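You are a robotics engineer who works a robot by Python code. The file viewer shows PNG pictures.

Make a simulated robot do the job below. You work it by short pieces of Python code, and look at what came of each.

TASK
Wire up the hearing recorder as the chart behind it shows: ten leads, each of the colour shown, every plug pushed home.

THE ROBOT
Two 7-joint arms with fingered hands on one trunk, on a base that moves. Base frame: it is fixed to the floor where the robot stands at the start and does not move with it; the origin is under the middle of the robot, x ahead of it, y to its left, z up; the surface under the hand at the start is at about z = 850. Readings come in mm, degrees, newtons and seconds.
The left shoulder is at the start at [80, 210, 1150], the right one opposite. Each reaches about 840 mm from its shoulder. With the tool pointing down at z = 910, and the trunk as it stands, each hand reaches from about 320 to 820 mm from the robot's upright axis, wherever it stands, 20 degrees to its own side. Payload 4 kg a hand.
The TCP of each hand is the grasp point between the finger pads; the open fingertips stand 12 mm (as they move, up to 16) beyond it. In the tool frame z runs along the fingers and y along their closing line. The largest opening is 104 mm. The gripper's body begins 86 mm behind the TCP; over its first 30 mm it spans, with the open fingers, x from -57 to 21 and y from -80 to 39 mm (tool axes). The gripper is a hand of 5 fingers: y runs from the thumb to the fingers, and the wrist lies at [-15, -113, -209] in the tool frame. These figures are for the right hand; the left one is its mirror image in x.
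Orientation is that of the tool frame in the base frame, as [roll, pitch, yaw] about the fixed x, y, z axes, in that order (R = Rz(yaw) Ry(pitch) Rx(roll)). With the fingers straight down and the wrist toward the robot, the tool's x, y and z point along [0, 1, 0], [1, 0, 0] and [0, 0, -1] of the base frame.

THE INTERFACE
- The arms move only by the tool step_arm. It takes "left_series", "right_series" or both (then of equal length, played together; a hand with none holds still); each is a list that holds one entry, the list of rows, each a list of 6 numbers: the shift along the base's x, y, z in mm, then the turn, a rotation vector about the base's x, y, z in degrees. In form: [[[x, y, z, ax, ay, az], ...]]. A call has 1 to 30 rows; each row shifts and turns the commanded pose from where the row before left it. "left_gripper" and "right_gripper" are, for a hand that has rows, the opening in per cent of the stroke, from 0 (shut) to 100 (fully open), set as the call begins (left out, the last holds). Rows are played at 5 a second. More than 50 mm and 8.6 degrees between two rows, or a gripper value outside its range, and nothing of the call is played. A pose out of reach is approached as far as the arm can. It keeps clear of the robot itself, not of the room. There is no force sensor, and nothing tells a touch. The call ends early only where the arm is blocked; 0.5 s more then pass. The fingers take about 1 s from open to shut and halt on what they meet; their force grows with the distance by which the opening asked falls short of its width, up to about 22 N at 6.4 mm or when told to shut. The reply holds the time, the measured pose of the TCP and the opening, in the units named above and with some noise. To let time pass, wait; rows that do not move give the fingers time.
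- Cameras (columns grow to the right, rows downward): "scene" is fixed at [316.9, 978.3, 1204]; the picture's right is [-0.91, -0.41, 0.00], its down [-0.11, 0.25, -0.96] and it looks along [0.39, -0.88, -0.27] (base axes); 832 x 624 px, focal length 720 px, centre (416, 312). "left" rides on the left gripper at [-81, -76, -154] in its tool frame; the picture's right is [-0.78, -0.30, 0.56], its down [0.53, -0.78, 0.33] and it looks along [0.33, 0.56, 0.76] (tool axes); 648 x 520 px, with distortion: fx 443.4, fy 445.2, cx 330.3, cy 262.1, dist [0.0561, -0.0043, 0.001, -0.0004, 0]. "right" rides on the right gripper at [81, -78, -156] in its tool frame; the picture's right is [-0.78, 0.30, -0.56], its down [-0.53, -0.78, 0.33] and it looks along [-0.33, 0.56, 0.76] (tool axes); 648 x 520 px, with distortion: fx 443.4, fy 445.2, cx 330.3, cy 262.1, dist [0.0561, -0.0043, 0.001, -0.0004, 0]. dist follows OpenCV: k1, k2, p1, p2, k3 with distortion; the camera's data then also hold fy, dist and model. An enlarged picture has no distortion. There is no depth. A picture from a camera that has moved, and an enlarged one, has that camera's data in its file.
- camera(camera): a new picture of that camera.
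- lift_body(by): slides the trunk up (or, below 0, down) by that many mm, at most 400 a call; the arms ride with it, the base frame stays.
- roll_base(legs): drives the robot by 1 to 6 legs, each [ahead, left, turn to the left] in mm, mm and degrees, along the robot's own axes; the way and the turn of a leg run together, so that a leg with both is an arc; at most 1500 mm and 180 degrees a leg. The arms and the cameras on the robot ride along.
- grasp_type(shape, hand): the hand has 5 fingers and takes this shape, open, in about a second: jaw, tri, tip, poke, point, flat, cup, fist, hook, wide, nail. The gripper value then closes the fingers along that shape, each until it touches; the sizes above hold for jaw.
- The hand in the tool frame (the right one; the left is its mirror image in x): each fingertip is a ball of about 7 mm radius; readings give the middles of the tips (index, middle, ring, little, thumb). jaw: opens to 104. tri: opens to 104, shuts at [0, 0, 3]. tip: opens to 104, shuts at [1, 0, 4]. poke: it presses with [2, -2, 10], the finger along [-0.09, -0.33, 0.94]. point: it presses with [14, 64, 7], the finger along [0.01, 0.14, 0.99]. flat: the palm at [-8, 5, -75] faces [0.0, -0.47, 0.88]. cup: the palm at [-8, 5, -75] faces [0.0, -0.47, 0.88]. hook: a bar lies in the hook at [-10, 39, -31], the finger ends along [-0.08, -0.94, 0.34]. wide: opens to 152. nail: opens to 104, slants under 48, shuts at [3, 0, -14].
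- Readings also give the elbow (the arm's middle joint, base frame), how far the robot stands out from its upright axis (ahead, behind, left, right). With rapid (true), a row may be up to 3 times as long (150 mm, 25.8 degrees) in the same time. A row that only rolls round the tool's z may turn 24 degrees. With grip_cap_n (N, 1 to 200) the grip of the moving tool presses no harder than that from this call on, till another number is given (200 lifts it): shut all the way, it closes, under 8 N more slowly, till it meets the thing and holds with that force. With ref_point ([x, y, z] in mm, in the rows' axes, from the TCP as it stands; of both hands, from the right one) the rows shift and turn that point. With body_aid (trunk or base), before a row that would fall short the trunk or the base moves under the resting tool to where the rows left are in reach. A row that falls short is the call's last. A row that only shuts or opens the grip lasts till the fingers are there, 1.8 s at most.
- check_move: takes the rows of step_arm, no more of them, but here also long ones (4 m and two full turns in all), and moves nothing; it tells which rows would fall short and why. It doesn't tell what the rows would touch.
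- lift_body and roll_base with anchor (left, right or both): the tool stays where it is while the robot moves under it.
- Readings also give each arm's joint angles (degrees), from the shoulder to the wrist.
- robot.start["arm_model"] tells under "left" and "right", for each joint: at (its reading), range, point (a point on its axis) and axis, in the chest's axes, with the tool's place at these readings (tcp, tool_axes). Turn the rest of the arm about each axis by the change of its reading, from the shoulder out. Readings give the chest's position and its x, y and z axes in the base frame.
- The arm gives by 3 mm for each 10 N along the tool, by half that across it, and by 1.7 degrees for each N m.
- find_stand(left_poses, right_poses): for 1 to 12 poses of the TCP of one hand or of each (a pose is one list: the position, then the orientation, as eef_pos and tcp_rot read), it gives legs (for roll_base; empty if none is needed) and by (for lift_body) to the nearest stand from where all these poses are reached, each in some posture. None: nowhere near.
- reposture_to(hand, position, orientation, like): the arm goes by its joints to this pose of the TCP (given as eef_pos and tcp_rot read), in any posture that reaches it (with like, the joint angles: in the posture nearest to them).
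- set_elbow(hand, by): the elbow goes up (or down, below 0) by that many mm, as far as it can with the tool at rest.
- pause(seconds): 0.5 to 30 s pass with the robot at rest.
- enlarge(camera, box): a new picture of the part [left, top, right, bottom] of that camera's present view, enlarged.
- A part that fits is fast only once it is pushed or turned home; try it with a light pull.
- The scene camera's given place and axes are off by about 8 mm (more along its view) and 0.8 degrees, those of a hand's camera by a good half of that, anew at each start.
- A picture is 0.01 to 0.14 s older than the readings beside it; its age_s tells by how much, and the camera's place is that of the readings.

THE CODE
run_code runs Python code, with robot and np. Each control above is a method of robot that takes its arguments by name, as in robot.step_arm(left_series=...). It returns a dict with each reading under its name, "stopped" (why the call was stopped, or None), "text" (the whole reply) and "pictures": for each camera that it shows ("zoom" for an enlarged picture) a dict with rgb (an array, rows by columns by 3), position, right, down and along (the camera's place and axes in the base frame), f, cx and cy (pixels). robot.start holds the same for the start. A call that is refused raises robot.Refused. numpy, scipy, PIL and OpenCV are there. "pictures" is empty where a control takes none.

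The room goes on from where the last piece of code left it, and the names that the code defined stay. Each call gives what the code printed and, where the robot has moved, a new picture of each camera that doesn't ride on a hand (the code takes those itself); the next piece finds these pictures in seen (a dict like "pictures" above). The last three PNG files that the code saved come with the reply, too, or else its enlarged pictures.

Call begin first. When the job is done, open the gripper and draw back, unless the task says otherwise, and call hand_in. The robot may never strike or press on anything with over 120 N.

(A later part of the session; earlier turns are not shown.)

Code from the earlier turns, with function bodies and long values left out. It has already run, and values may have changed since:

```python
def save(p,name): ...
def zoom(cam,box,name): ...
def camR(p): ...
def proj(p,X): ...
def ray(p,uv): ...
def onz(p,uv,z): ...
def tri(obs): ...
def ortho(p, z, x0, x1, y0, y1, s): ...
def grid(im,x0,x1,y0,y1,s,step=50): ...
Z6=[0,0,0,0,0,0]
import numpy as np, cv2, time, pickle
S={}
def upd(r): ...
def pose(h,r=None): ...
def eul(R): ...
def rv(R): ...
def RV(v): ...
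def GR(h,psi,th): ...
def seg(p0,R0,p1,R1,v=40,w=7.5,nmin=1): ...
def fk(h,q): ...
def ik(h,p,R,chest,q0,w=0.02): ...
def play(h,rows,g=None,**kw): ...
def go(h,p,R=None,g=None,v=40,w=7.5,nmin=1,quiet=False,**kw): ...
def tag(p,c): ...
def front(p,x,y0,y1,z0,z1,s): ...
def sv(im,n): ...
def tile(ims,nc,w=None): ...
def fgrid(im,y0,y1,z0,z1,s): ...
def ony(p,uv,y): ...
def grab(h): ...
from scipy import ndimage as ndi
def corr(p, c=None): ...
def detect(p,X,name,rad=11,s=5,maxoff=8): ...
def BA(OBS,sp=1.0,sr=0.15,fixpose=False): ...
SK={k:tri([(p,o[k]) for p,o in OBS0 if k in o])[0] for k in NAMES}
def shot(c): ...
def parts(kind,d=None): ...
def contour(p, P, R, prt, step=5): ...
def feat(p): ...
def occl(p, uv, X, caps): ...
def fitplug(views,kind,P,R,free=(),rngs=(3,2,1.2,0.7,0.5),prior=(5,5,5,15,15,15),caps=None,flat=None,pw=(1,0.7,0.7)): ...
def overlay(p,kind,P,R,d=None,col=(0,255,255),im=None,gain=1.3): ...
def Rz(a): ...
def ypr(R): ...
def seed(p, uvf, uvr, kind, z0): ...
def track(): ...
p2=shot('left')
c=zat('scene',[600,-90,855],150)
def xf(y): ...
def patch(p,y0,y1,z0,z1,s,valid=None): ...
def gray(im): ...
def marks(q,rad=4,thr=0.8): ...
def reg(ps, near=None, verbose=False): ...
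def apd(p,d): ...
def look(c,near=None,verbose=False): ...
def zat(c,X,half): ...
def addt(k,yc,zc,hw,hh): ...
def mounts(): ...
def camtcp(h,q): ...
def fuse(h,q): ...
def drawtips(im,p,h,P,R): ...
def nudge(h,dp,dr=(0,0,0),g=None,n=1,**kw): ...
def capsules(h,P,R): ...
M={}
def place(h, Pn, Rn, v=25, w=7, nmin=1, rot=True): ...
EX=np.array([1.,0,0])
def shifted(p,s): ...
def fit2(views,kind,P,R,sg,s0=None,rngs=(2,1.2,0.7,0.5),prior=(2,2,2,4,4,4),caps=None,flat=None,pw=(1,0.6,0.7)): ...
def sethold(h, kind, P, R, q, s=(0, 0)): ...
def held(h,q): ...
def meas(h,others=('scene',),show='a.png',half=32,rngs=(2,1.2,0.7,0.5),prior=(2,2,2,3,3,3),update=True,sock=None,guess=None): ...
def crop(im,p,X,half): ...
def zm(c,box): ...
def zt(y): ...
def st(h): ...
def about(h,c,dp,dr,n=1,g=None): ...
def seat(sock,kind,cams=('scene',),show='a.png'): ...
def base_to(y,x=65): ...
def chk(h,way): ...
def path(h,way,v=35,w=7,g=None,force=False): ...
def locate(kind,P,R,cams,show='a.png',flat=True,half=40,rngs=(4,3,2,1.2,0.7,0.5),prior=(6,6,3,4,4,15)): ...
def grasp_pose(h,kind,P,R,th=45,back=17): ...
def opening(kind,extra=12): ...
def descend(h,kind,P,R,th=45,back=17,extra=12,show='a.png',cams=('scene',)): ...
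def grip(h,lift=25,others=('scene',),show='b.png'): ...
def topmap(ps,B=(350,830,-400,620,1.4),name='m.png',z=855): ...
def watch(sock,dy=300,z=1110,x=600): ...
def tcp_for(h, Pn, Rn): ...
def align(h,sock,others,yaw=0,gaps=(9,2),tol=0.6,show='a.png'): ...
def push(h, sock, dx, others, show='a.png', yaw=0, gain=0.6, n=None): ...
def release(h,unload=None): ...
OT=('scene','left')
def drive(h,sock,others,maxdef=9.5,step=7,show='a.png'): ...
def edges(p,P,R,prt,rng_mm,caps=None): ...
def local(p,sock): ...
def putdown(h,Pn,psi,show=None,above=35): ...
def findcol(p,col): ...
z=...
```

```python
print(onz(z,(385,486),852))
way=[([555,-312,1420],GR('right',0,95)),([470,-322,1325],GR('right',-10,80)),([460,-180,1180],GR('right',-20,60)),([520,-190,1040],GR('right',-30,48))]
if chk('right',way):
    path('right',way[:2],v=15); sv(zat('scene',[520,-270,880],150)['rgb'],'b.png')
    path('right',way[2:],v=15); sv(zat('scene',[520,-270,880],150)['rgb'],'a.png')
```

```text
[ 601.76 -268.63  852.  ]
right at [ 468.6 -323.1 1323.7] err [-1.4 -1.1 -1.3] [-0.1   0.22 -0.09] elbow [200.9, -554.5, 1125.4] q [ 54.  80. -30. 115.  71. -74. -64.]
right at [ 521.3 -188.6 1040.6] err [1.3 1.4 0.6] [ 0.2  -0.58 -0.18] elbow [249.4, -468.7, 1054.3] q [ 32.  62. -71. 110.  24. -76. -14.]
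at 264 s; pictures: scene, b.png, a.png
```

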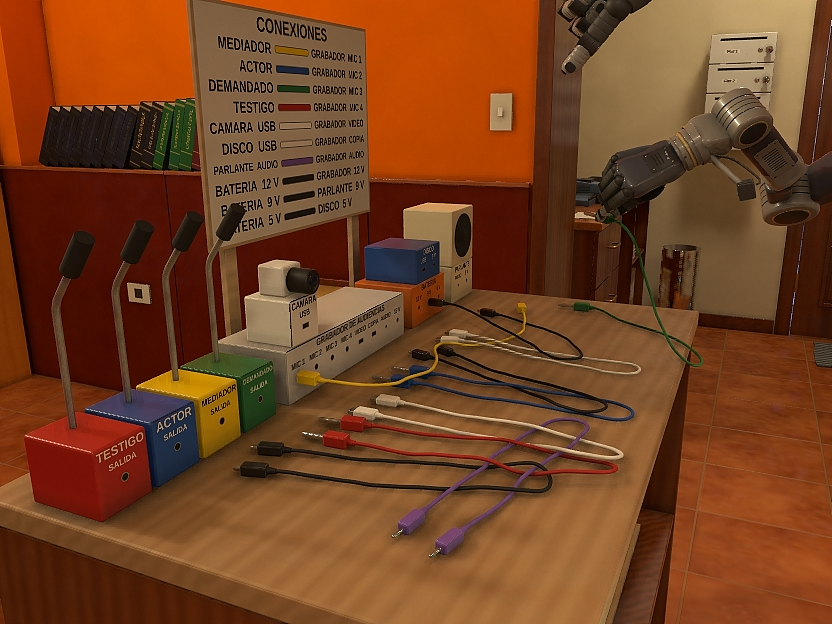

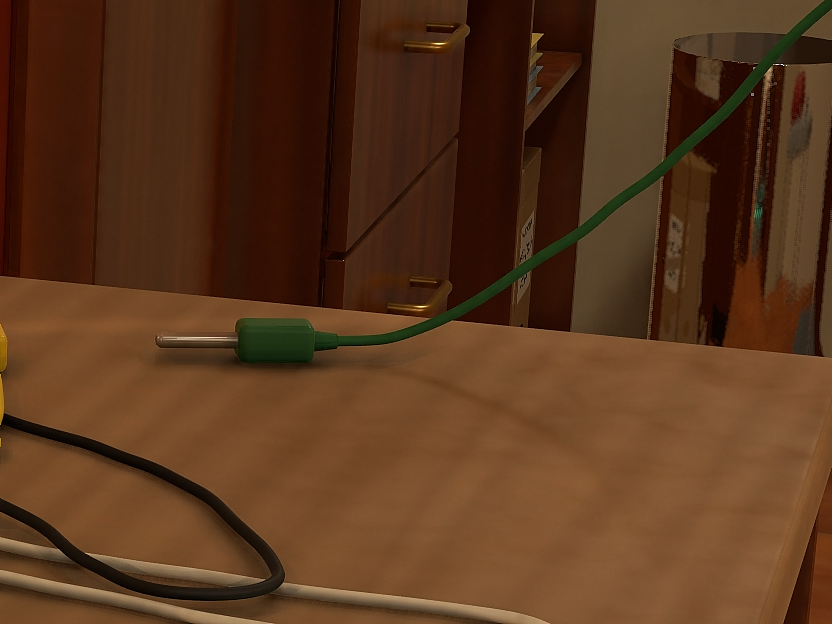

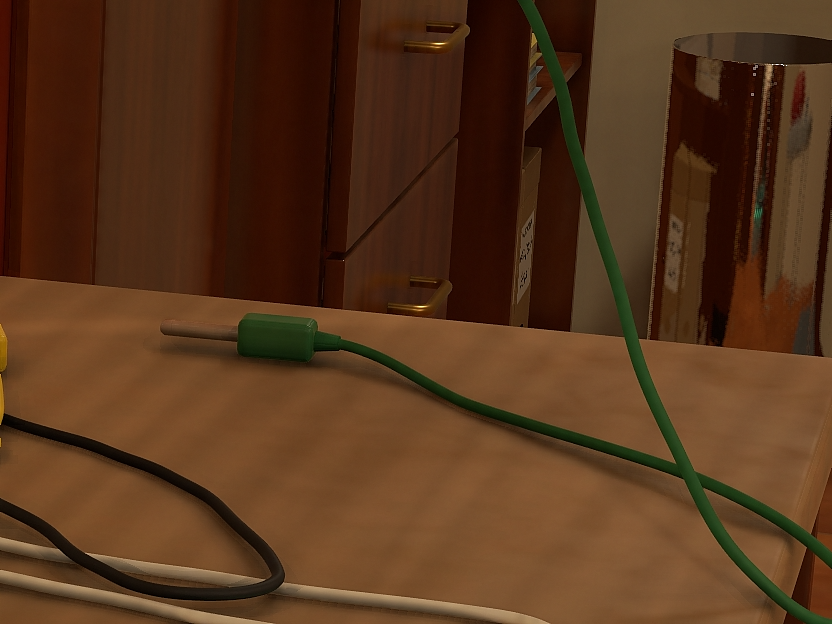

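```python
path('right',[([520,-130,1230],GR('right',-20,60)),([530,-150,1130],GR('right',-40,52)),([600,-290,1000],GR('right',-40,45)),([640,-322,930],GR('right',-25,45))],v=15)
sv(zat('scene',[520,-230,880],190)['rgb'],'a.png')
```

```text
right at [ 639.8 -321.9  930. ] err [-0.2  0.1  0. ] [-0.28  0.24  0.05] elbow [208.2, -512.9, 1053.2] q [ 46.  61. -76.  77.  53. -40. -52.]
at 273 s; pictures: scene, a.png
```

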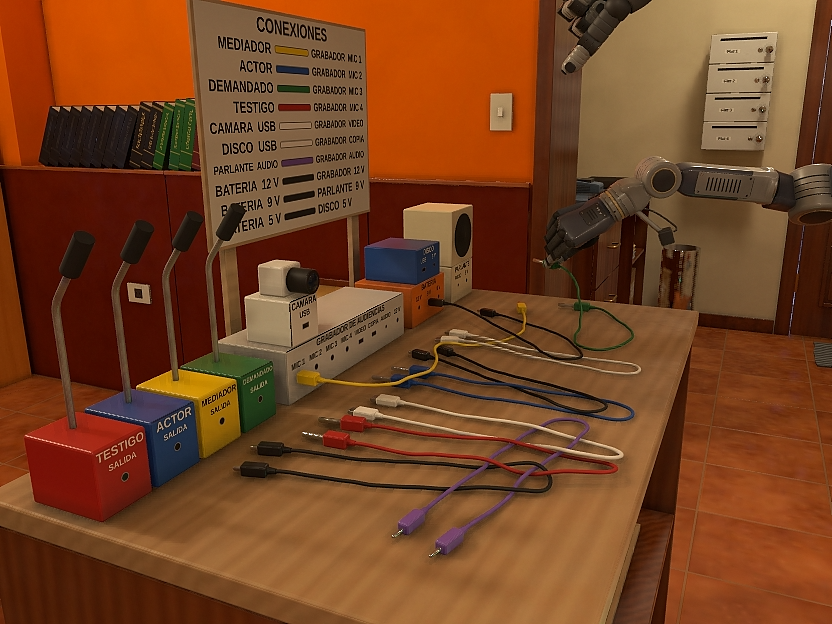

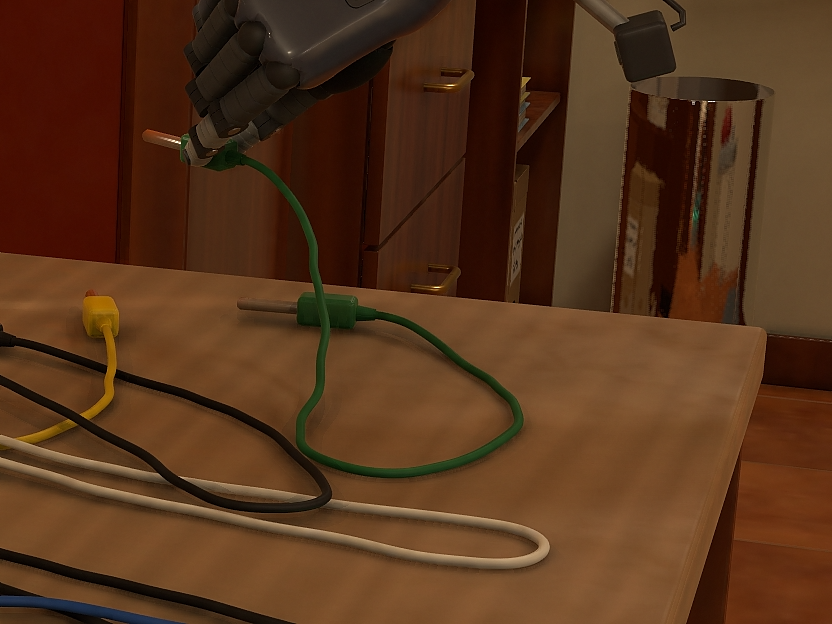

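```python
PG=putdown('right',[640,-328],-30)
path('right',[([600,-200,1080],GR('right',-10,45))])
upd(robot.lift_body(by=-50))
path('left',[([480,250,1200],GR('left',20,35))])
base_to(130,60)
watch('MIC1')
T,G=grasp_pose('right','jack',SK['MIC1']-EX*0.2,np.eye(3),back=18)
path('right',[(T+[-50,0,80],G)],g=opening('jack',11))
print(S['chest position'],S['trunk travel left (down, up)'])
topmap([look('left'),look('right')]);
```

```text
plug [ 656.29 -334.93  925.91] ypr [-26.34  -2.08  -2.61] [(40, 42)] moved [ 0.2  -1.2   0.01] [-0.94 -1.85 -1.96] sh [-0.07  0.03] reg 13 w 5.7
right at [ 623.9 -316.7  870.7] err [-1.02 -1.81 -0.93] [-0.15 -0.16 -0.  ] elbow [183.4, -498.1, 1012.9] q [ 47.  52. -78.  77.  44. -35. -47.]
right at [ 598.7 -199.3 1079.9] err [-1.3  0.7 -0.1] [ 0.14 -0.03 -0.36] elbow [263.5, -499.6, 1122.3] q [ 36.  77. -67.  87.  66. -56. -49.]
left at [ 478.5  251.4 1200. ] err [-1.5  1.4  0. ] [0.12 0.15 0.11] elbow [148.5, 384.1, 1159.6] q [ 66.  94. -42.  80.  99. -91. -62.]
base [58.5, 124.1, -0.2] None
left at [ 599.4  573.2 1108.7] err [-0.6  -1.76 -1.3 ] [-0.27 -0.2   0.07] elbow [281.8, 597.2, 1145.4] q [  59.   91.  -45.   44.  102. -108. -103.]
right at [735.5 277.2 962.7] err [-1.65 -0.06 -0.97] [-0.14 -0.2  -0.34] elbow [432.9, -85.2, 1076.3] q [ -4.  78. -70.  53.  59. -42. -49.]
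[64.6, 124.6, 1148.9] [-524.0, 316.0]
at 289 s; pictures: scene, m.png
```

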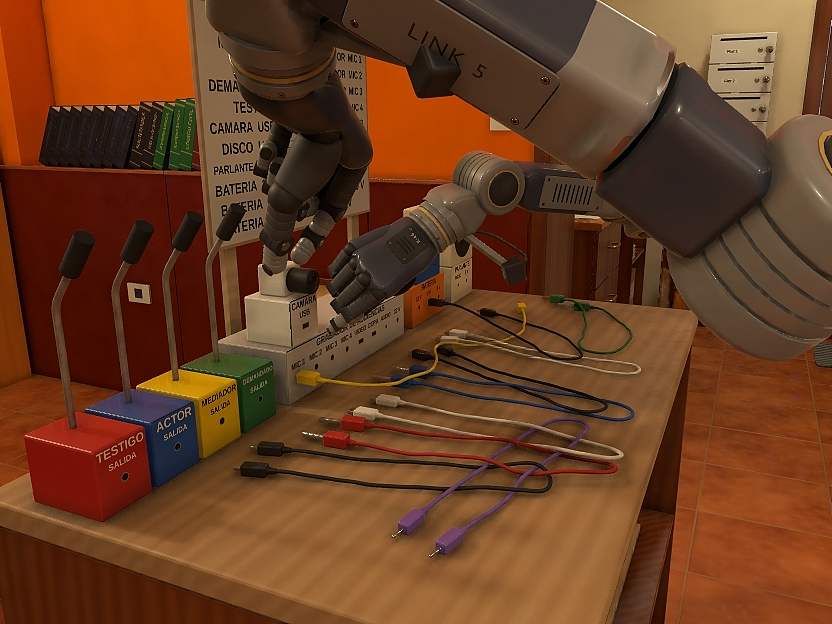

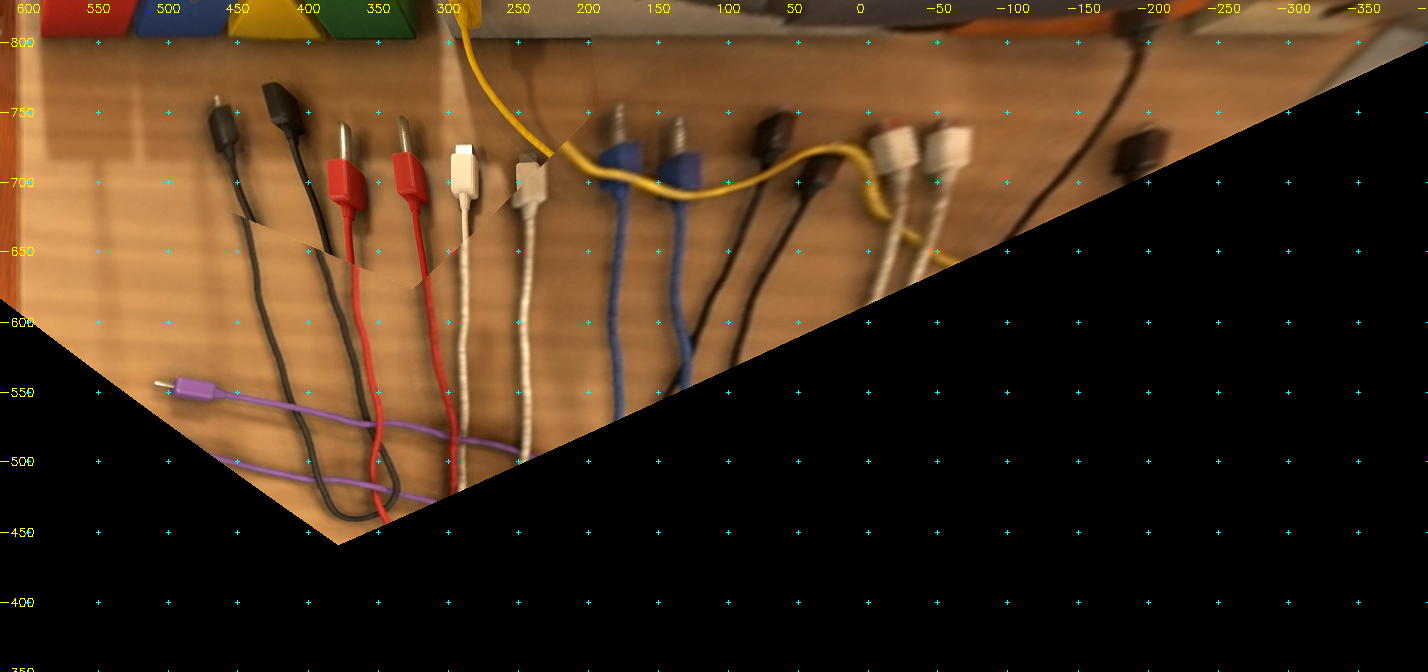

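```python
P=SK['MIC1']-EX*0.2; R=np.eye(3)
path('right',[(T+[-8,0,30],G)],v=20)
descend('right','jack',P,R,back=18,extra=11,show='b.png')
play('right',[Z6]*5,g=0)
meas('right',OT,sock='MIC1',show=None)
for i in range(6):
    M['def']=0
    push('right','MIC1',-8,OT)
    if M['tip'][0]<SK['MIC1'][0]-2: break
```

```text
right at [780.3 278.9 913.4] err [ 1.15  1.64 -0.27] [0.21 0.3  0.21] elbow [422.7, -47.2, 1062.7] q [-12.  75. -65.  33.  71. -35. -70.]
right at [787.5 276.9 903.4] err [ 0.35 -0.36 -0.27] [-0.07 -0.3   0.33] elbow [423.0, -41.3, 1061.7] q [-13.  75. -64.  29.  73. -33. -74.]
at grasp err [-0.83 -0.55  1.33] [ 0.32  0.11 -0.2 ] 14
plug [807.54 274.33 881.35] ypr [ 0.86  0.14 -3.6 ] [(40, 40), (37, 45), (12, 18)] moved [-0.04 -0.1   0.53] [-3.64  0.04  0.87] sh [ 0.25 -0.58 -0.01 -0.03  0.09  0.15] reg 14 w 6.4
   tip-sock [29.27 -0.19  0.02] front-sock [-0.22 -0.63  0.09] [(0, 'default'), None]
plug [806.93 273.88 881.21] ypr [ 2.24  0.74 -7.71] [(42, 42), (33, 37), (16, 18)] moved [2.13 0.77 0.22] [-5.7   0.67  2.3 ] sh [ 0.44 -1.33 -0.02 -0.01 -0.06 -0.01] reg 14 w 5.6
   tip-sock [28.65  0.07 -0.44] front-sock [-0.83 -1.08 -0.06] [(0, 'default'), None]
   advanced -0.6 of -8.0, deficit 0.0
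plug [794.74 273.91 880.98] ypr [-1.27  1.13 -3.16] [(26, 27), (51, 52), (35, 41)] moved [-0.61 -1.37 -1.36] [ 1.14  0.9  -2.56] sh [ 0.6  -1.37 -0.26 -0.12  0.2  -0.22] reg 3 w 5.6
   tip-sock [16.46 -1.71 -0.87] front-sock [-13.02  -1.05  -0.29] [(1, [-0.36, 0.18]), (1, [-0.17, -0.05])]
   advanced -12.2 of -8.0, deficit 4.2
plug [783.36 275.86 881.03] ypr [-4.09  0.61  4.58] [(28, 30), (65, 71), (46, 51)] moved [-1.1  -0.6  -0.56] [ 6.07 -0.06 -3.38] sh [ 0.23 -1.03 -0.   -0.2   0.18  0.08] reg 13 w 5.7
   tip-sock [ 5.03 -1.21 -0.56] front-sock [-24.4    0.9   -0.24] [(2, [-0.24, 0.13]), (1, [-0.19, -0.04])]
   advanced -11.4 of -8.0, deficit 3.4
plug [773.42 274.64 880.28] ypr [-4.5   0.91  5.34] [(34, 34), (64, 78), (39, 64)] moved [-2.05 -1.43  0.08] [ 3.34  0.21 -3.28] sh [ 0.22 -0.69 -0.03 -0.14  0.14  0.03] reg 12 w 5.7
   tip-sock [-4.93 -2.64 -1.45] front-sock [-34.34  -0.33  -0.98] [(5, [-0.36, 0.12]), (3, [-0.17, -0.03])]
   advanced -9.9 of -8.0, deficit 1.9
at 299 s; pictures: scene, b.png, a.png
```

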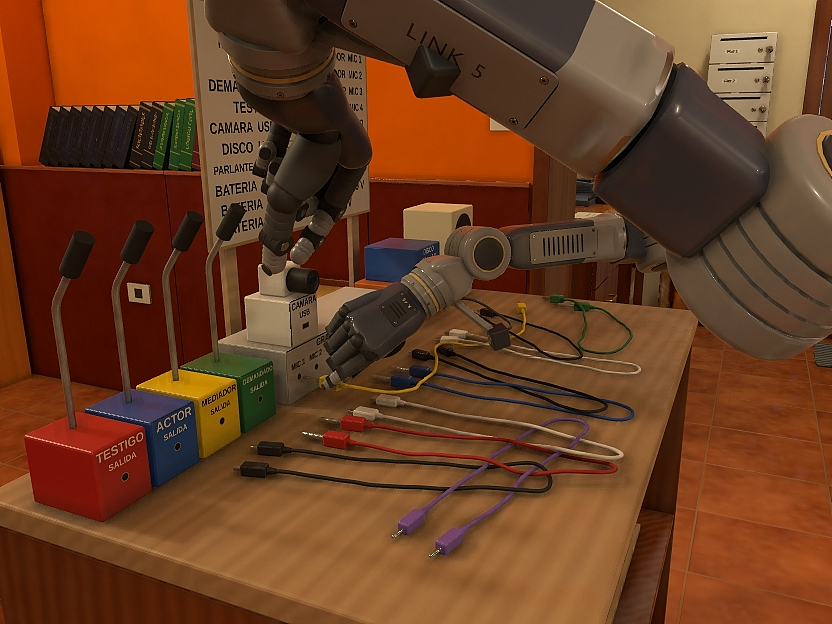

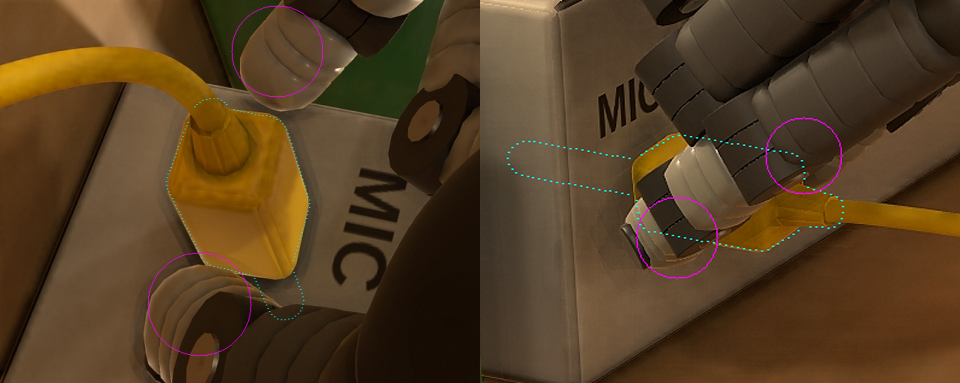

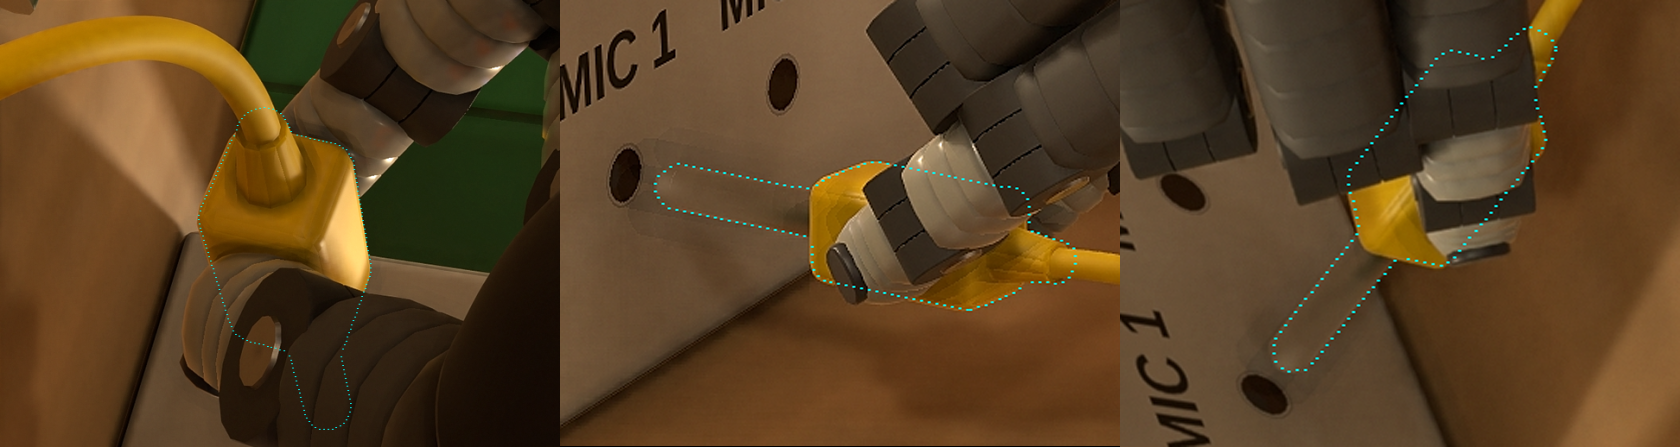

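```python
nudge('right',[-30,0,15],n=2)
path('right',[([690,220,1000],GR('right',0,50)),([680,100,1150],GR('right',0,70)),([670,50,1270],GR('right',0,90))],v=20)
ims=[]
def snap(X,half): return np.clip(zat('scene',X,half)['rgb']*1.3,0,255).astype('uint8')
for p in ([665,40,1330],[665,40,1380],[665,40,1430]):
    path('right',[(p,GR('right',0,100))],v=10); ims.append(snap([620,-50,900],150))
sv(tile(ims,3,560),'a.png')
```

```text
right at [ 669.1   53.4 1269.5] err [-0.9  3.4 -0.5] [-0.13  0.15 -0.4 ] elbow [360.2, -290.9, 1118.4] q [ 39.  86. -56. 102.  53. -42. -58.]
right at [ 665.3   38.8 1328.3] err [ 0.3 -1.2 -1.7] [ 0.02 -0.1   0.2 ] elbow [354.0, -296.2, 1132.4] q [ 41.  88. -53. 101.  53. -36. -63.]
right at [ 666.5   40.6 1381.9] err [1.5 0.6 1.9] [0.02 0.   0.2 ] elbow [359.3, -289.4, 1173.3] q [ 40.  98. -50.  94.  62. -38. -65.]
right at [ 663.7   39.3 1426.4] err [-1.3 -0.7 -3.6] [0.02 0.   0.2 ] elbow [359.0, -280.0, 1207.6] q [ 38. 104. -46.  87.  69. -41. -69.]
at 311 s; pictures: scene, a.png
```

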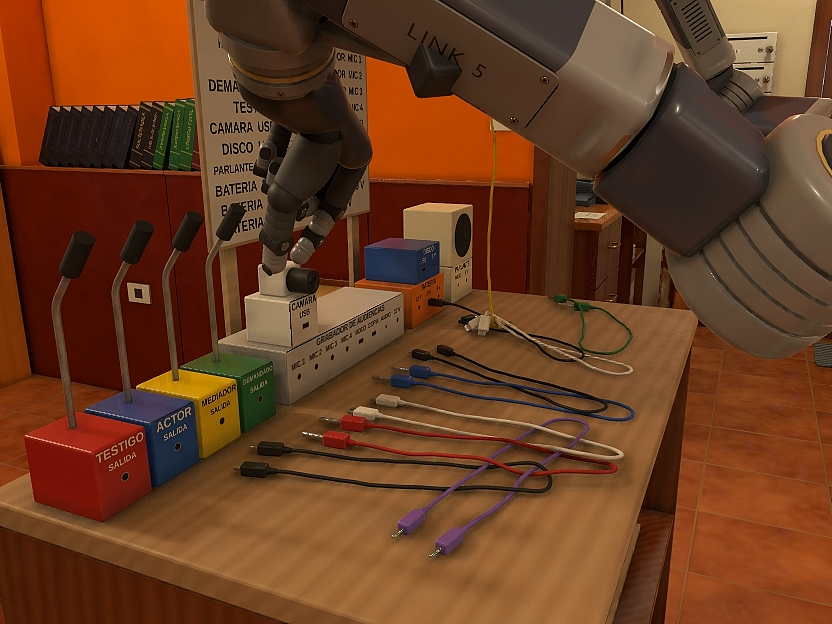

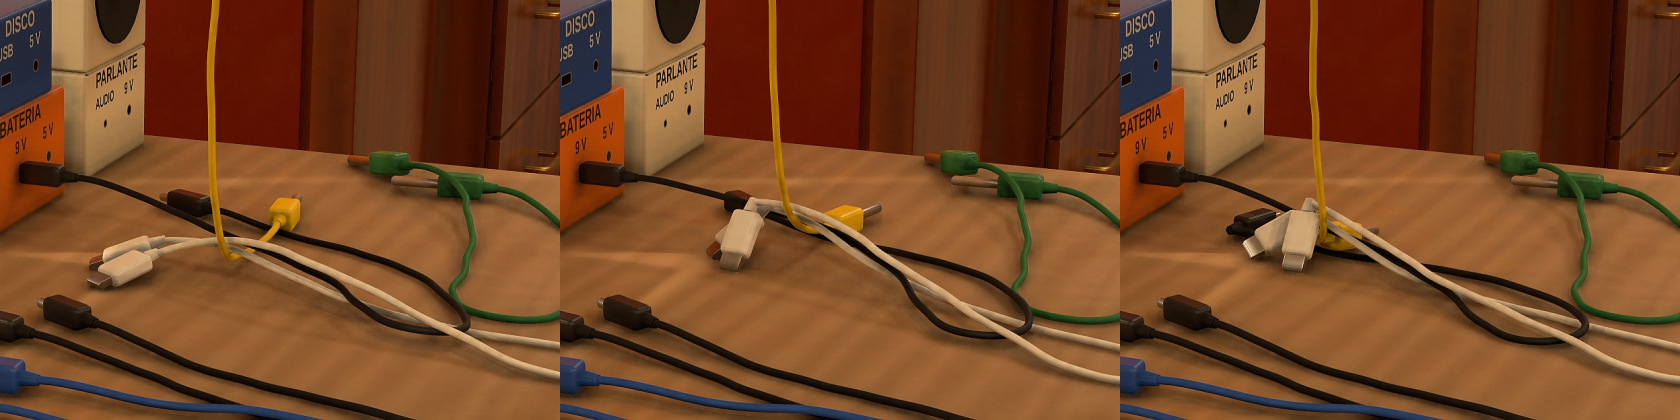

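```python
look('left'); ims=[snap([650,-30,890],70),zat('left',[650,-30,890],90)['rgb']]
path('right',[([660,45,1465],GR('right',0,100))],v=6)
look('left'); ims+=[snap([650,-10,900],70),zat('left',[650,-10,900],90)['rgb']]
sv(tile(ims,2,640),'a.png')
```

```text
right at [ 658.9   45.8 1465.9] err [-1.1  0.8  0.9] [-0.07  0.   -0.31] elbow [382.3, -253.1, 1218.1] q [ 31. 106. -40.  82.  67. -48. -73.]
at 313 s; pictures: scene, a.png
```

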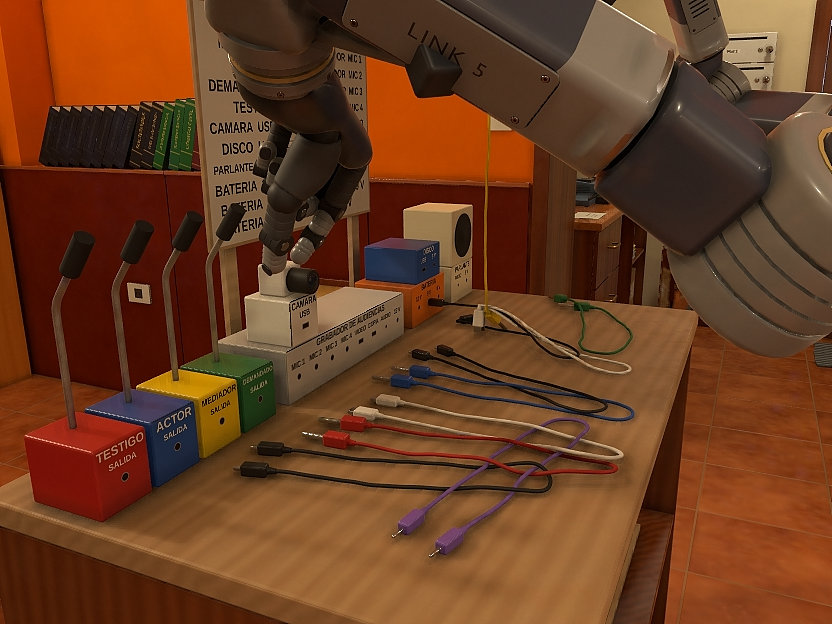

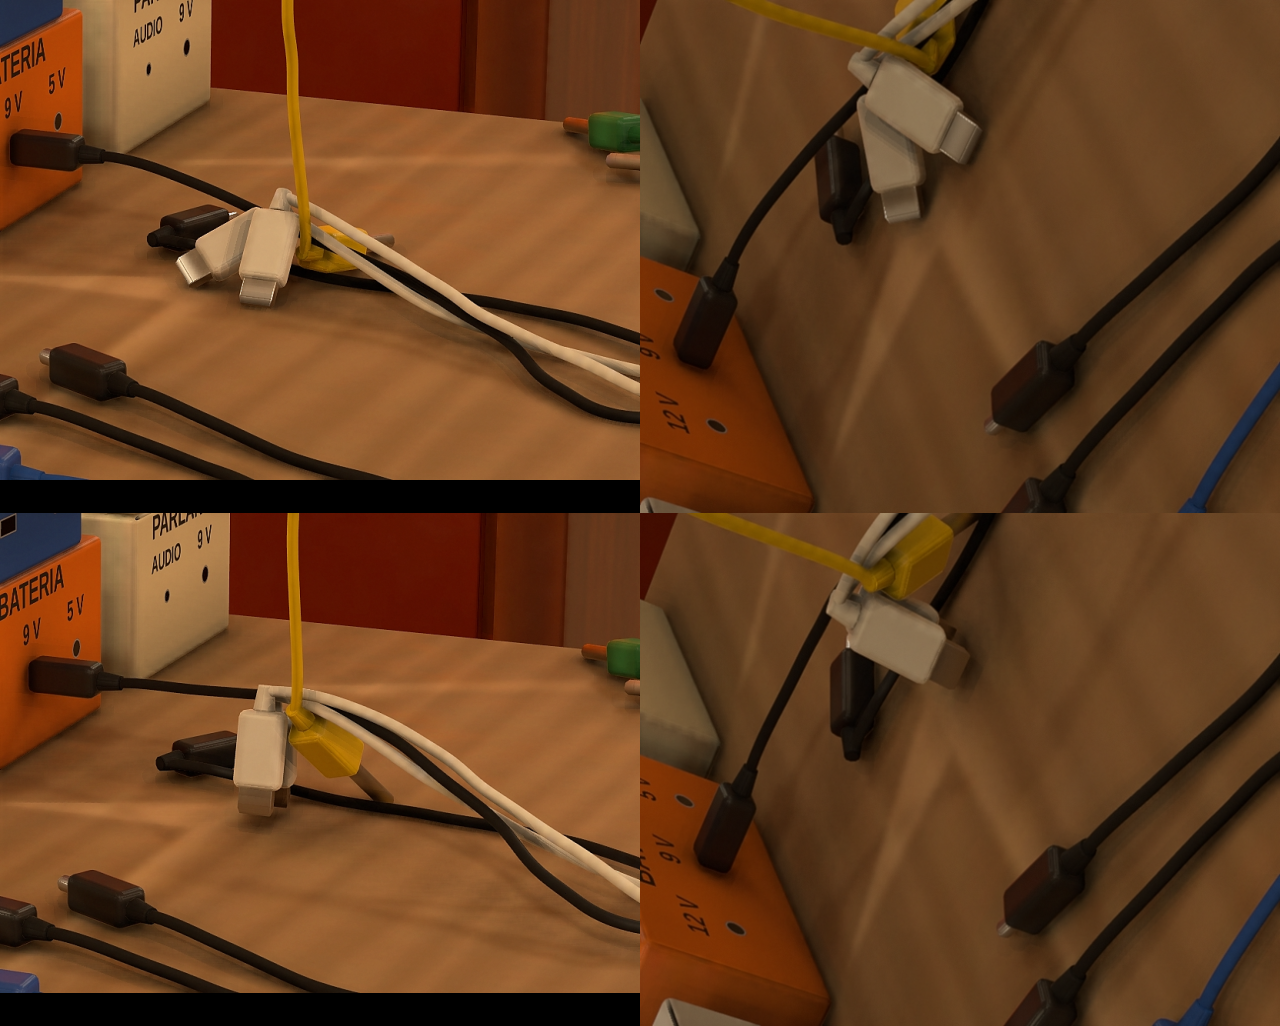

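```python
ims=[]
for p in ([660,55,1490],[660,75,1512],[660,100,1530]):
    path('right',[(p,GR('right',0,100))],v=5); ims.append(snap([650,-10,910],100))
sv(tile(ims,3,560),'a.png')
```

```text
right at [ 661.5   56.1 1491.1] err [1.5 1.1 1.1] [ 0.02  0.1  -0.3 ] elbow [392.8, -226.9, 1228.3] q [ 26. 109. -37.  76.  66. -52. -75.]
right at [ 660.8   73.1 1511.9] err [ 0.8 -1.9 -0.1] [ 0.18 -0.3   0.12] elbow [399.9, -200.5, 1235.7] q [ 21. 111. -34.  72.  63. -54. -77.]
right at [ 659.2  101.2 1530. ] err [-0.8  1.2  0. ] [-0.15  0.1   0.19] elbow [410.7, -163.1, 1253.0] q [ 13. 114. -32.  66.  58. -58. -78.]
at 320 s; pictures: scene, a.png
```

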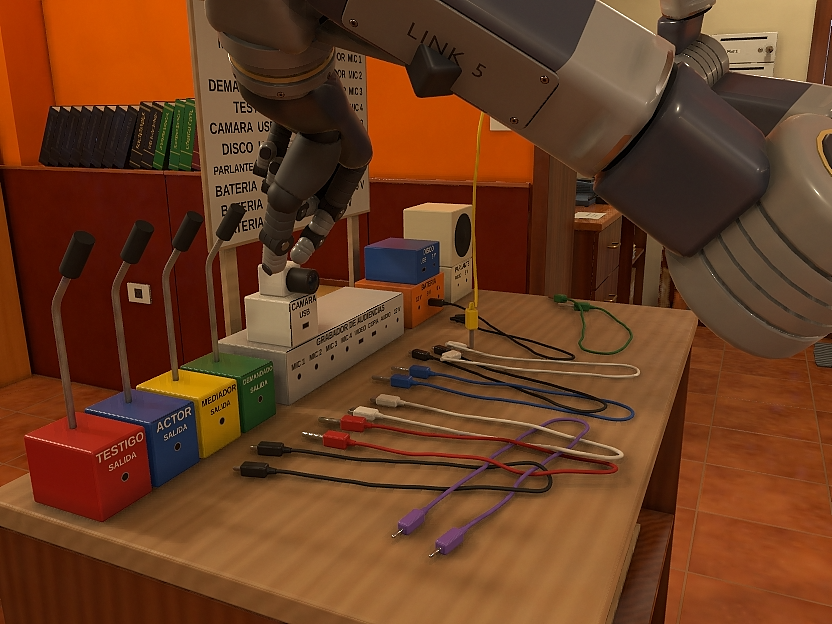

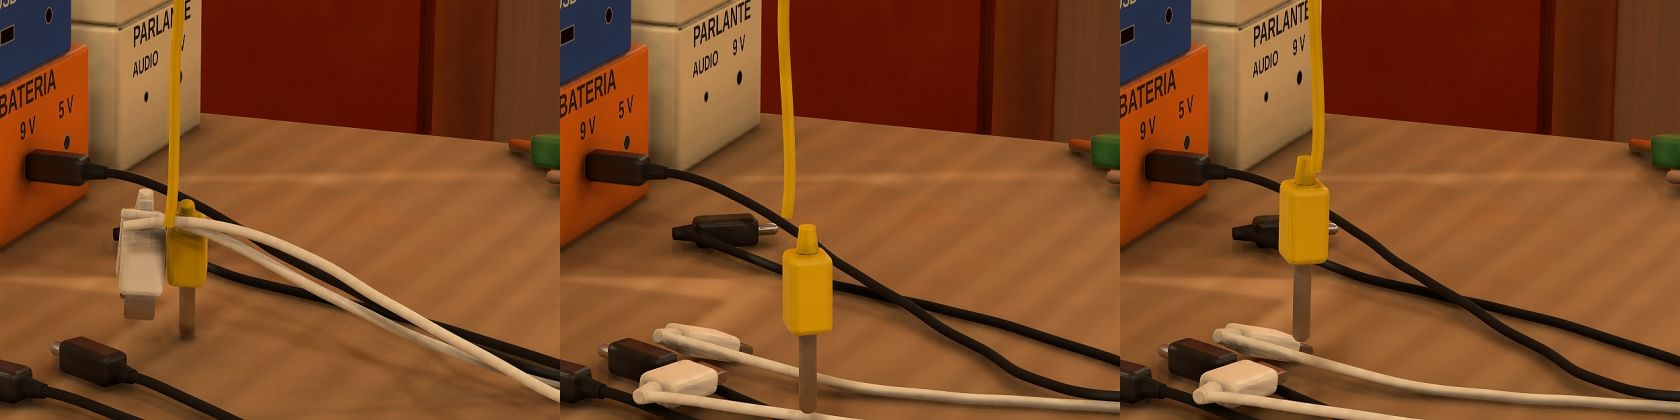

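```python
def rel(p): b=S['robot x, y, heading']; return np.array([p[0]+b[0],p[1]+b[1],p[2]],float)
nudge('right',[20,0,25],n=7)
way=[(rel([430,500,1130]),GR('left',45,25)),(rel([220,560,1000]),GR('left',90,10))]
path('left',way)
print(S['stands out'])
```

```text
left at [ 278.6  683.2 1001.3] err [ 0.1 -0.8  1.3] [ 0.1  -0.1  -0.32] elbow [68.2, 547.3, 950.8] q [ 107.   52.  -26.  104.   67. -115.  -40.]
[634.0, 270.0, 610.0, 307.0]
at 325 s; pictures: scene
```

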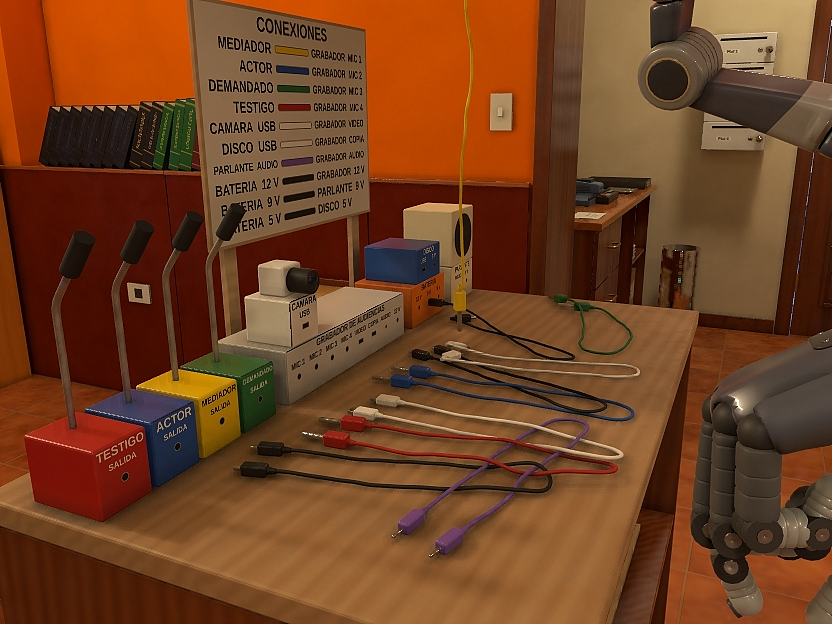

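```python
base_to(410,60)
P0=pose('right')[0]; print(P0)
print(chk('right',[([715,530,1545],GR('right',0,100))]))
nudge('right',np.array([715,530,1545])-P0,n=21)
for i in range(4):
    z=zat('scene',[690,530,930],160); uv,r=findcol(z,'yellow'); print(S['t'],ony(z,uv,530))
    upd(robot.pause(seconds=0.5))
sv(z['rgb'],'a.png')
```

```text
base [60.9, 403.2, -0.0] None
[ 680.1  385.2 1556. ]
CHECK right hand would fall short: row 1 (row 1: the arm would meet the robot's body; short by 87.0 mm and 0.0 degrees; the last pose is in reach with the trunk moved by 50.0 mm; with body_aid the robot looks for a place from which the rows are in reach)
False
332.8 [738.83 530.   971.39]
333.5 [739.1  530.   971.39]
334.2 [738.83 530.   971.39]
335.0 [738.82 530.   971.39]
at 336 s; pictures: scene, a.png
```

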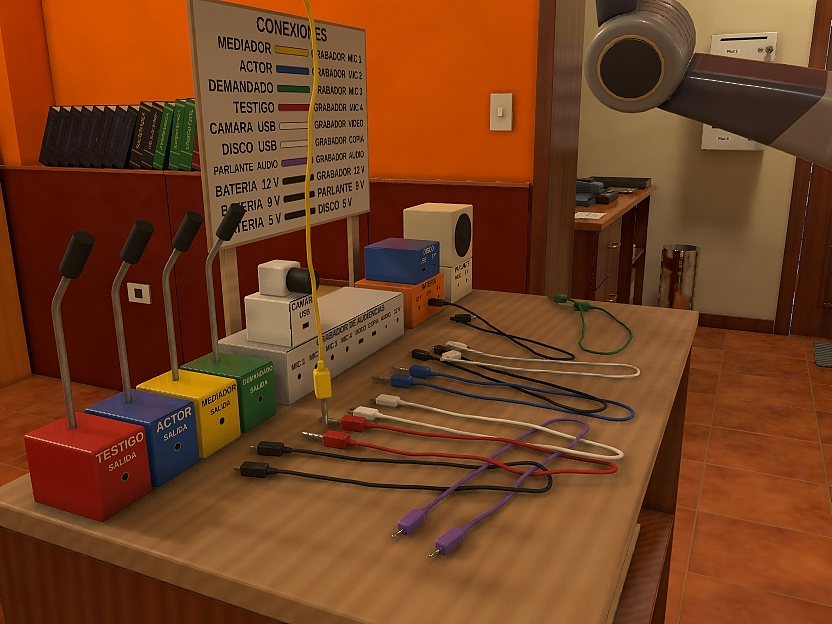

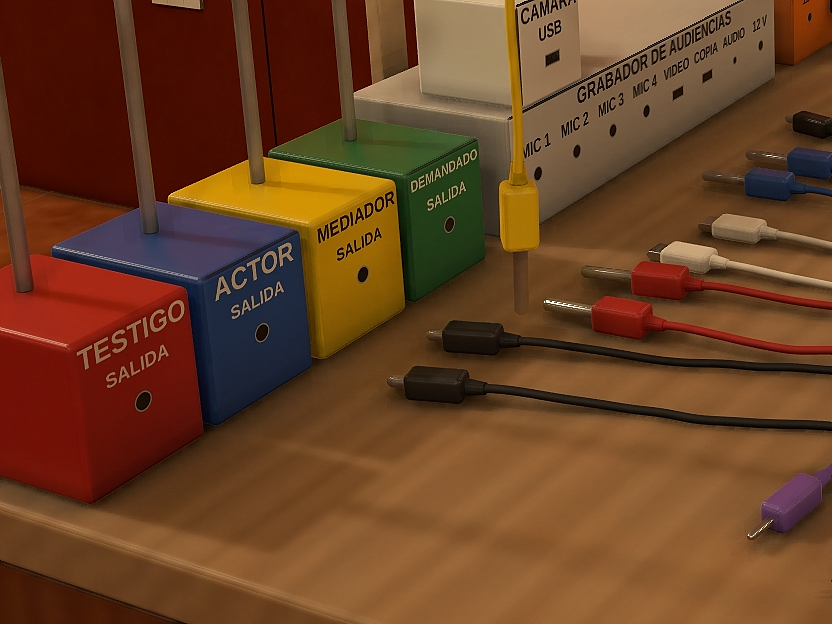

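```python
print(S['text'])
```

```text
t: 335.6
left_eef_pos: [276.7, 970.8, 1000.6]
left_tcp_rot: [-180.0, -10.2, 89.7]
left_gripper_width: 13.6
left_shape: tip
left_fingertips: [[0.3, 15.3, 3.2], [8.5, -4.3, -47.2], [25.6, -6.8, -54.7], [36.1, -8.0, -61.8], [-0.9, -15.4, 2.4]]
left_joint angles: [107.1, 52.2, -25.9, 104.5, 67.1, -114.6, -40.3]
left_elbow: [67.7, 828.2, 948.3]
right_eef_pos: [696.6, 448.3, 1551.8]
right_tcp_rot: [-0.3, 80.2, 0.0]
right_gripper_width: 6.5
right_shape: tip
right_fingertips: [[1.9, 10.6, 4.0], [-7.5, -2.0, -59.2], [-24.9, -4.5, -65.3], [-36.8, -5.8, -71.4], [1.2, -13.0, 3.2]]
right_joint angles: [-7.6, 114.6, -23.7, 48.2, 41.1, -56.7, -89.4]
right_elbow: [419.6, 224.6, 1258.3]
trunk travel left (down, up): [-524.0, 316.0]
robot x, y, heading: [60.9, 403.2, -0.0]
stands out: [651.0, 270.0, 610.0, 281.0]
chest position: [63.6, 409.2, 1147.5]
chest axes: [[1.0, -0.0008, -0.0019], [0.0008, 1.0, -0.0015], [0.0019, 0.0015, 1.0]]
at 336 s; pictures: none, as the robot has not moved
```

```python
a=shot('left')
path('left',[(pose('left')[0]+[0,-60,30],GR('left',170,10))]); b=shot('left')
path('left',[(pose('left')[0],GR('left',215,15))],force=True); c=shot('left')
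sv(tile([a['rgb'],b['rgb'],c['rgb']],3,560),'a.png')
```

```text
CHECK left hand would fall short: row 2, 3 (row 2: joint 1, 6 at its end (1 is at the shoulder); short by 23.0 mm and 27.0 degrees; another posture of the arm reaches the last pose; with body_aid the robot looks for a place from which the rows are in reach)
Traceback (most recent call last):
  File "code70", line 3, in <module>
    path('left',[(pose('left')[0]+[0,-60,30],GR('left',170,10))]); b=shot('left')
    ~~~~^^^^^^^^^^^^^^^^^^^^^^^^^^^^^^^^^^^^^^^^^^^^^^^^^^^^^^^^^
RuntimeError: not in reach
at 338 s; pictures: scene
```

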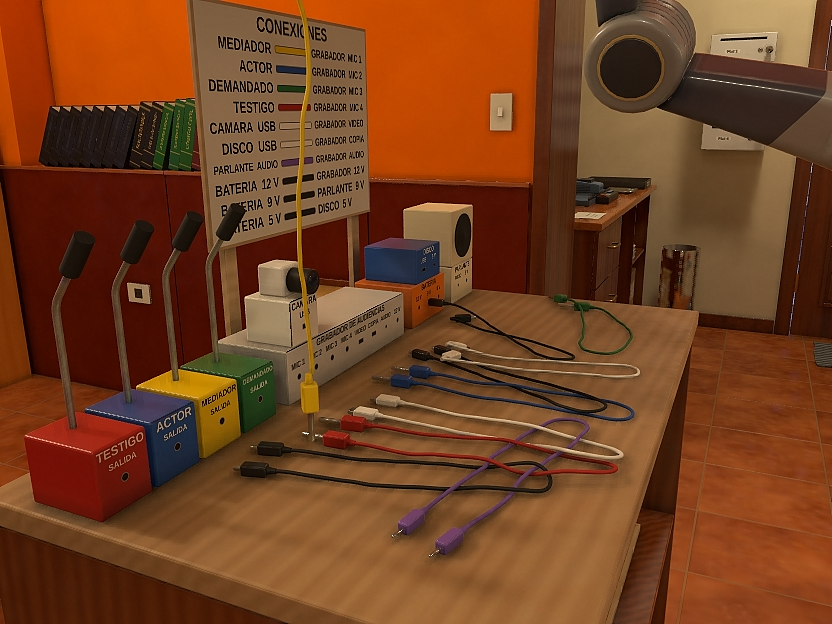

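```python
path('left',[(rel([335,520,1150]),GR('left',120,5)),(rel([335,520,1150]),GR('left',160,0))]); b=shot('left')
ok=chk('left',[(rel([300,540,1150]),GR('left',205,0))])
if ok: path('left',[(rel([300,540,1150]),GR('left',205,0))])
c=shot('left')
sv(tile([p2['rgb'],b['rgb'],c['rgb']],3,600),'a.png')
```

```text
left at [ 396.3  921.8 1151.7] err [ 0.4 -1.4  1.7] [-0.34  0.23  0.  ] elbow [104.4, 910.9, 1196.7] q [  94.  101.  -51.  100.   70. -116.   66.]
CHECK left hand would fall short: row 1, 2 (row 1: the arm would meet the robot's body; short by 17.0 mm and 19.0 degrees; another posture of the arm reaches the last pose; with body_aid the robot looks for a place from which the rows are in reach)
at 344 s; pictures: scene, a.png
```

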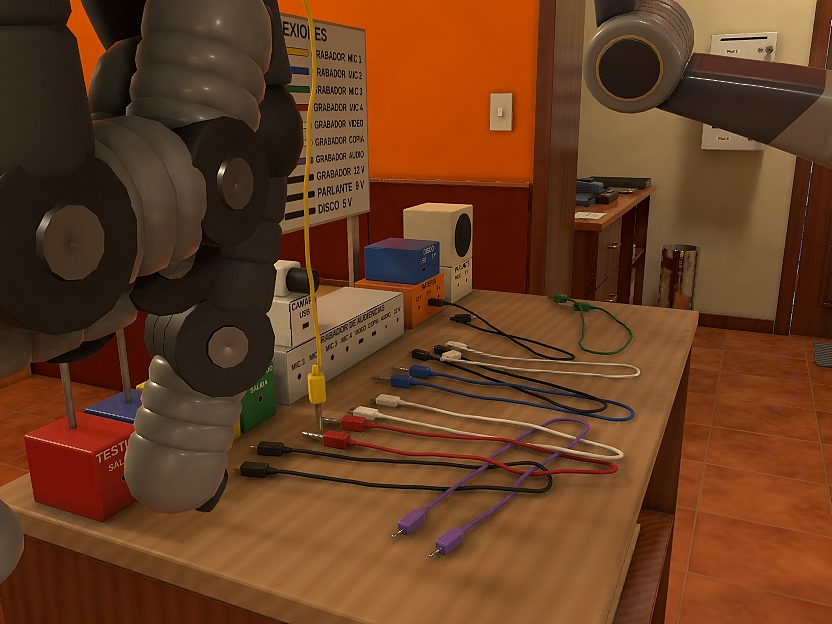

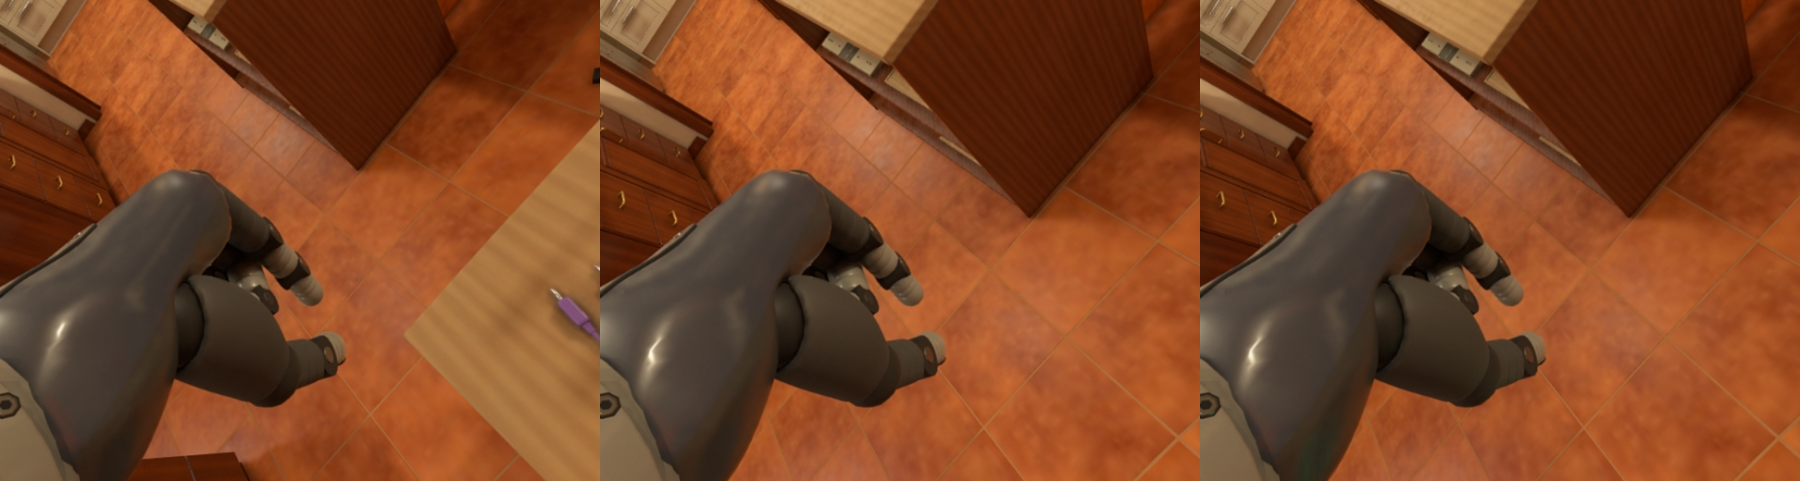

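```python
path('left',[(rel([335,500,1050]),GR('left',110,5)),(rel([215,540,1000]),GR('left',85,10))])
base_to(482,60); P0=pose('right')[0]; print(P0)
path('right',[([715,P0[1],1510],GR('right',0,100))],v=3.2)
nudge('right',[0,0,-18],n=28); upd(robot.pause(seconds=1.5)); print(pose('right')[0])
z=zat('scene',[690,520,890],140); sv(z['rgb'],'a.png')
```

```text
CHECK left hand would fall short: row 3 (row 3: joint 1, 6 at its end (1 is at the shoulder); short by 17.0 mm and 3.0 degrees; another posture of the arm reaches the last pose; with body_aid the robot looks for a place from which the rows are in reach)
Traceback (most recent call last):
  File "code72", line 2, in <module>
    path('left',[(rel([335,500,1050]),GR('left',110,5)),(rel([215,540,1000]),GR('left',85,10))])
    ~~~~^^^^^^^^^^^^^^^^^^^^^^^^^^^^^^^^^^^^^^^^^^^^^^^^^^^^^^^^^^^^^^^^^^^^^^^^^^^^^^^^^^^^^^^^
RuntimeError: not in reach
at 346 s; pictures: scene
```

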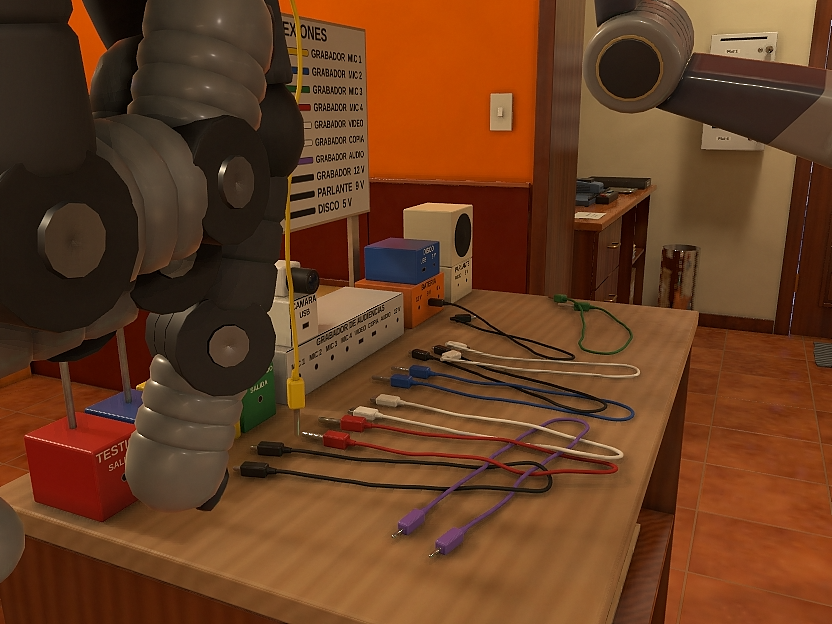

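```python
for cand in [(rel([230,560,960]),GR('left',80,25)),(rel([240,580,950]),GR('left',85,20)),(rel([250,580,930]),GR('left',70,30))]:
    way=[(rel([335,520,1030]),GR('left',105,10)),cand]
    if chk('left',way): path('left',way); break
else: raise RuntimeError('no tuck')
base_to(482,60); P0=pose('right')[0]; print(P0)
path('right',[([705,P0[1],1510],GR('right',0,100))],v=3.2)
nudge('right',[0,0,-18],n=28); upd(robot.pause(seconds=1.5)); print(pose('right')[0])
z=zat('scene',[690,520,890],140); sv(z['rgb'],'a.png')
```

```text
left at [289.  964.5 957.7] err [-1.9  1.3 -2.3] [-0.67 -0.34 -0.01] elbow [81.1, 774.9, 896.9] q [ 108.   37.  -26.  114.   58. -108.  -62.]
base [62.1, 488.8, -0.1] None
[ 695.7  526.9 1550.6]
right at [ 705.   525.9 1509.7] err [ 0.  -1.  -0.3] [-0.05  0.2   0.3 ] elbow [432.7, 297.6, 1219.1] q [ -6. 107. -24.  56.  40. -56. -87.]
[ 706.4  526.8 1493.3]
at 364 s; pictures: scene, a.png
```

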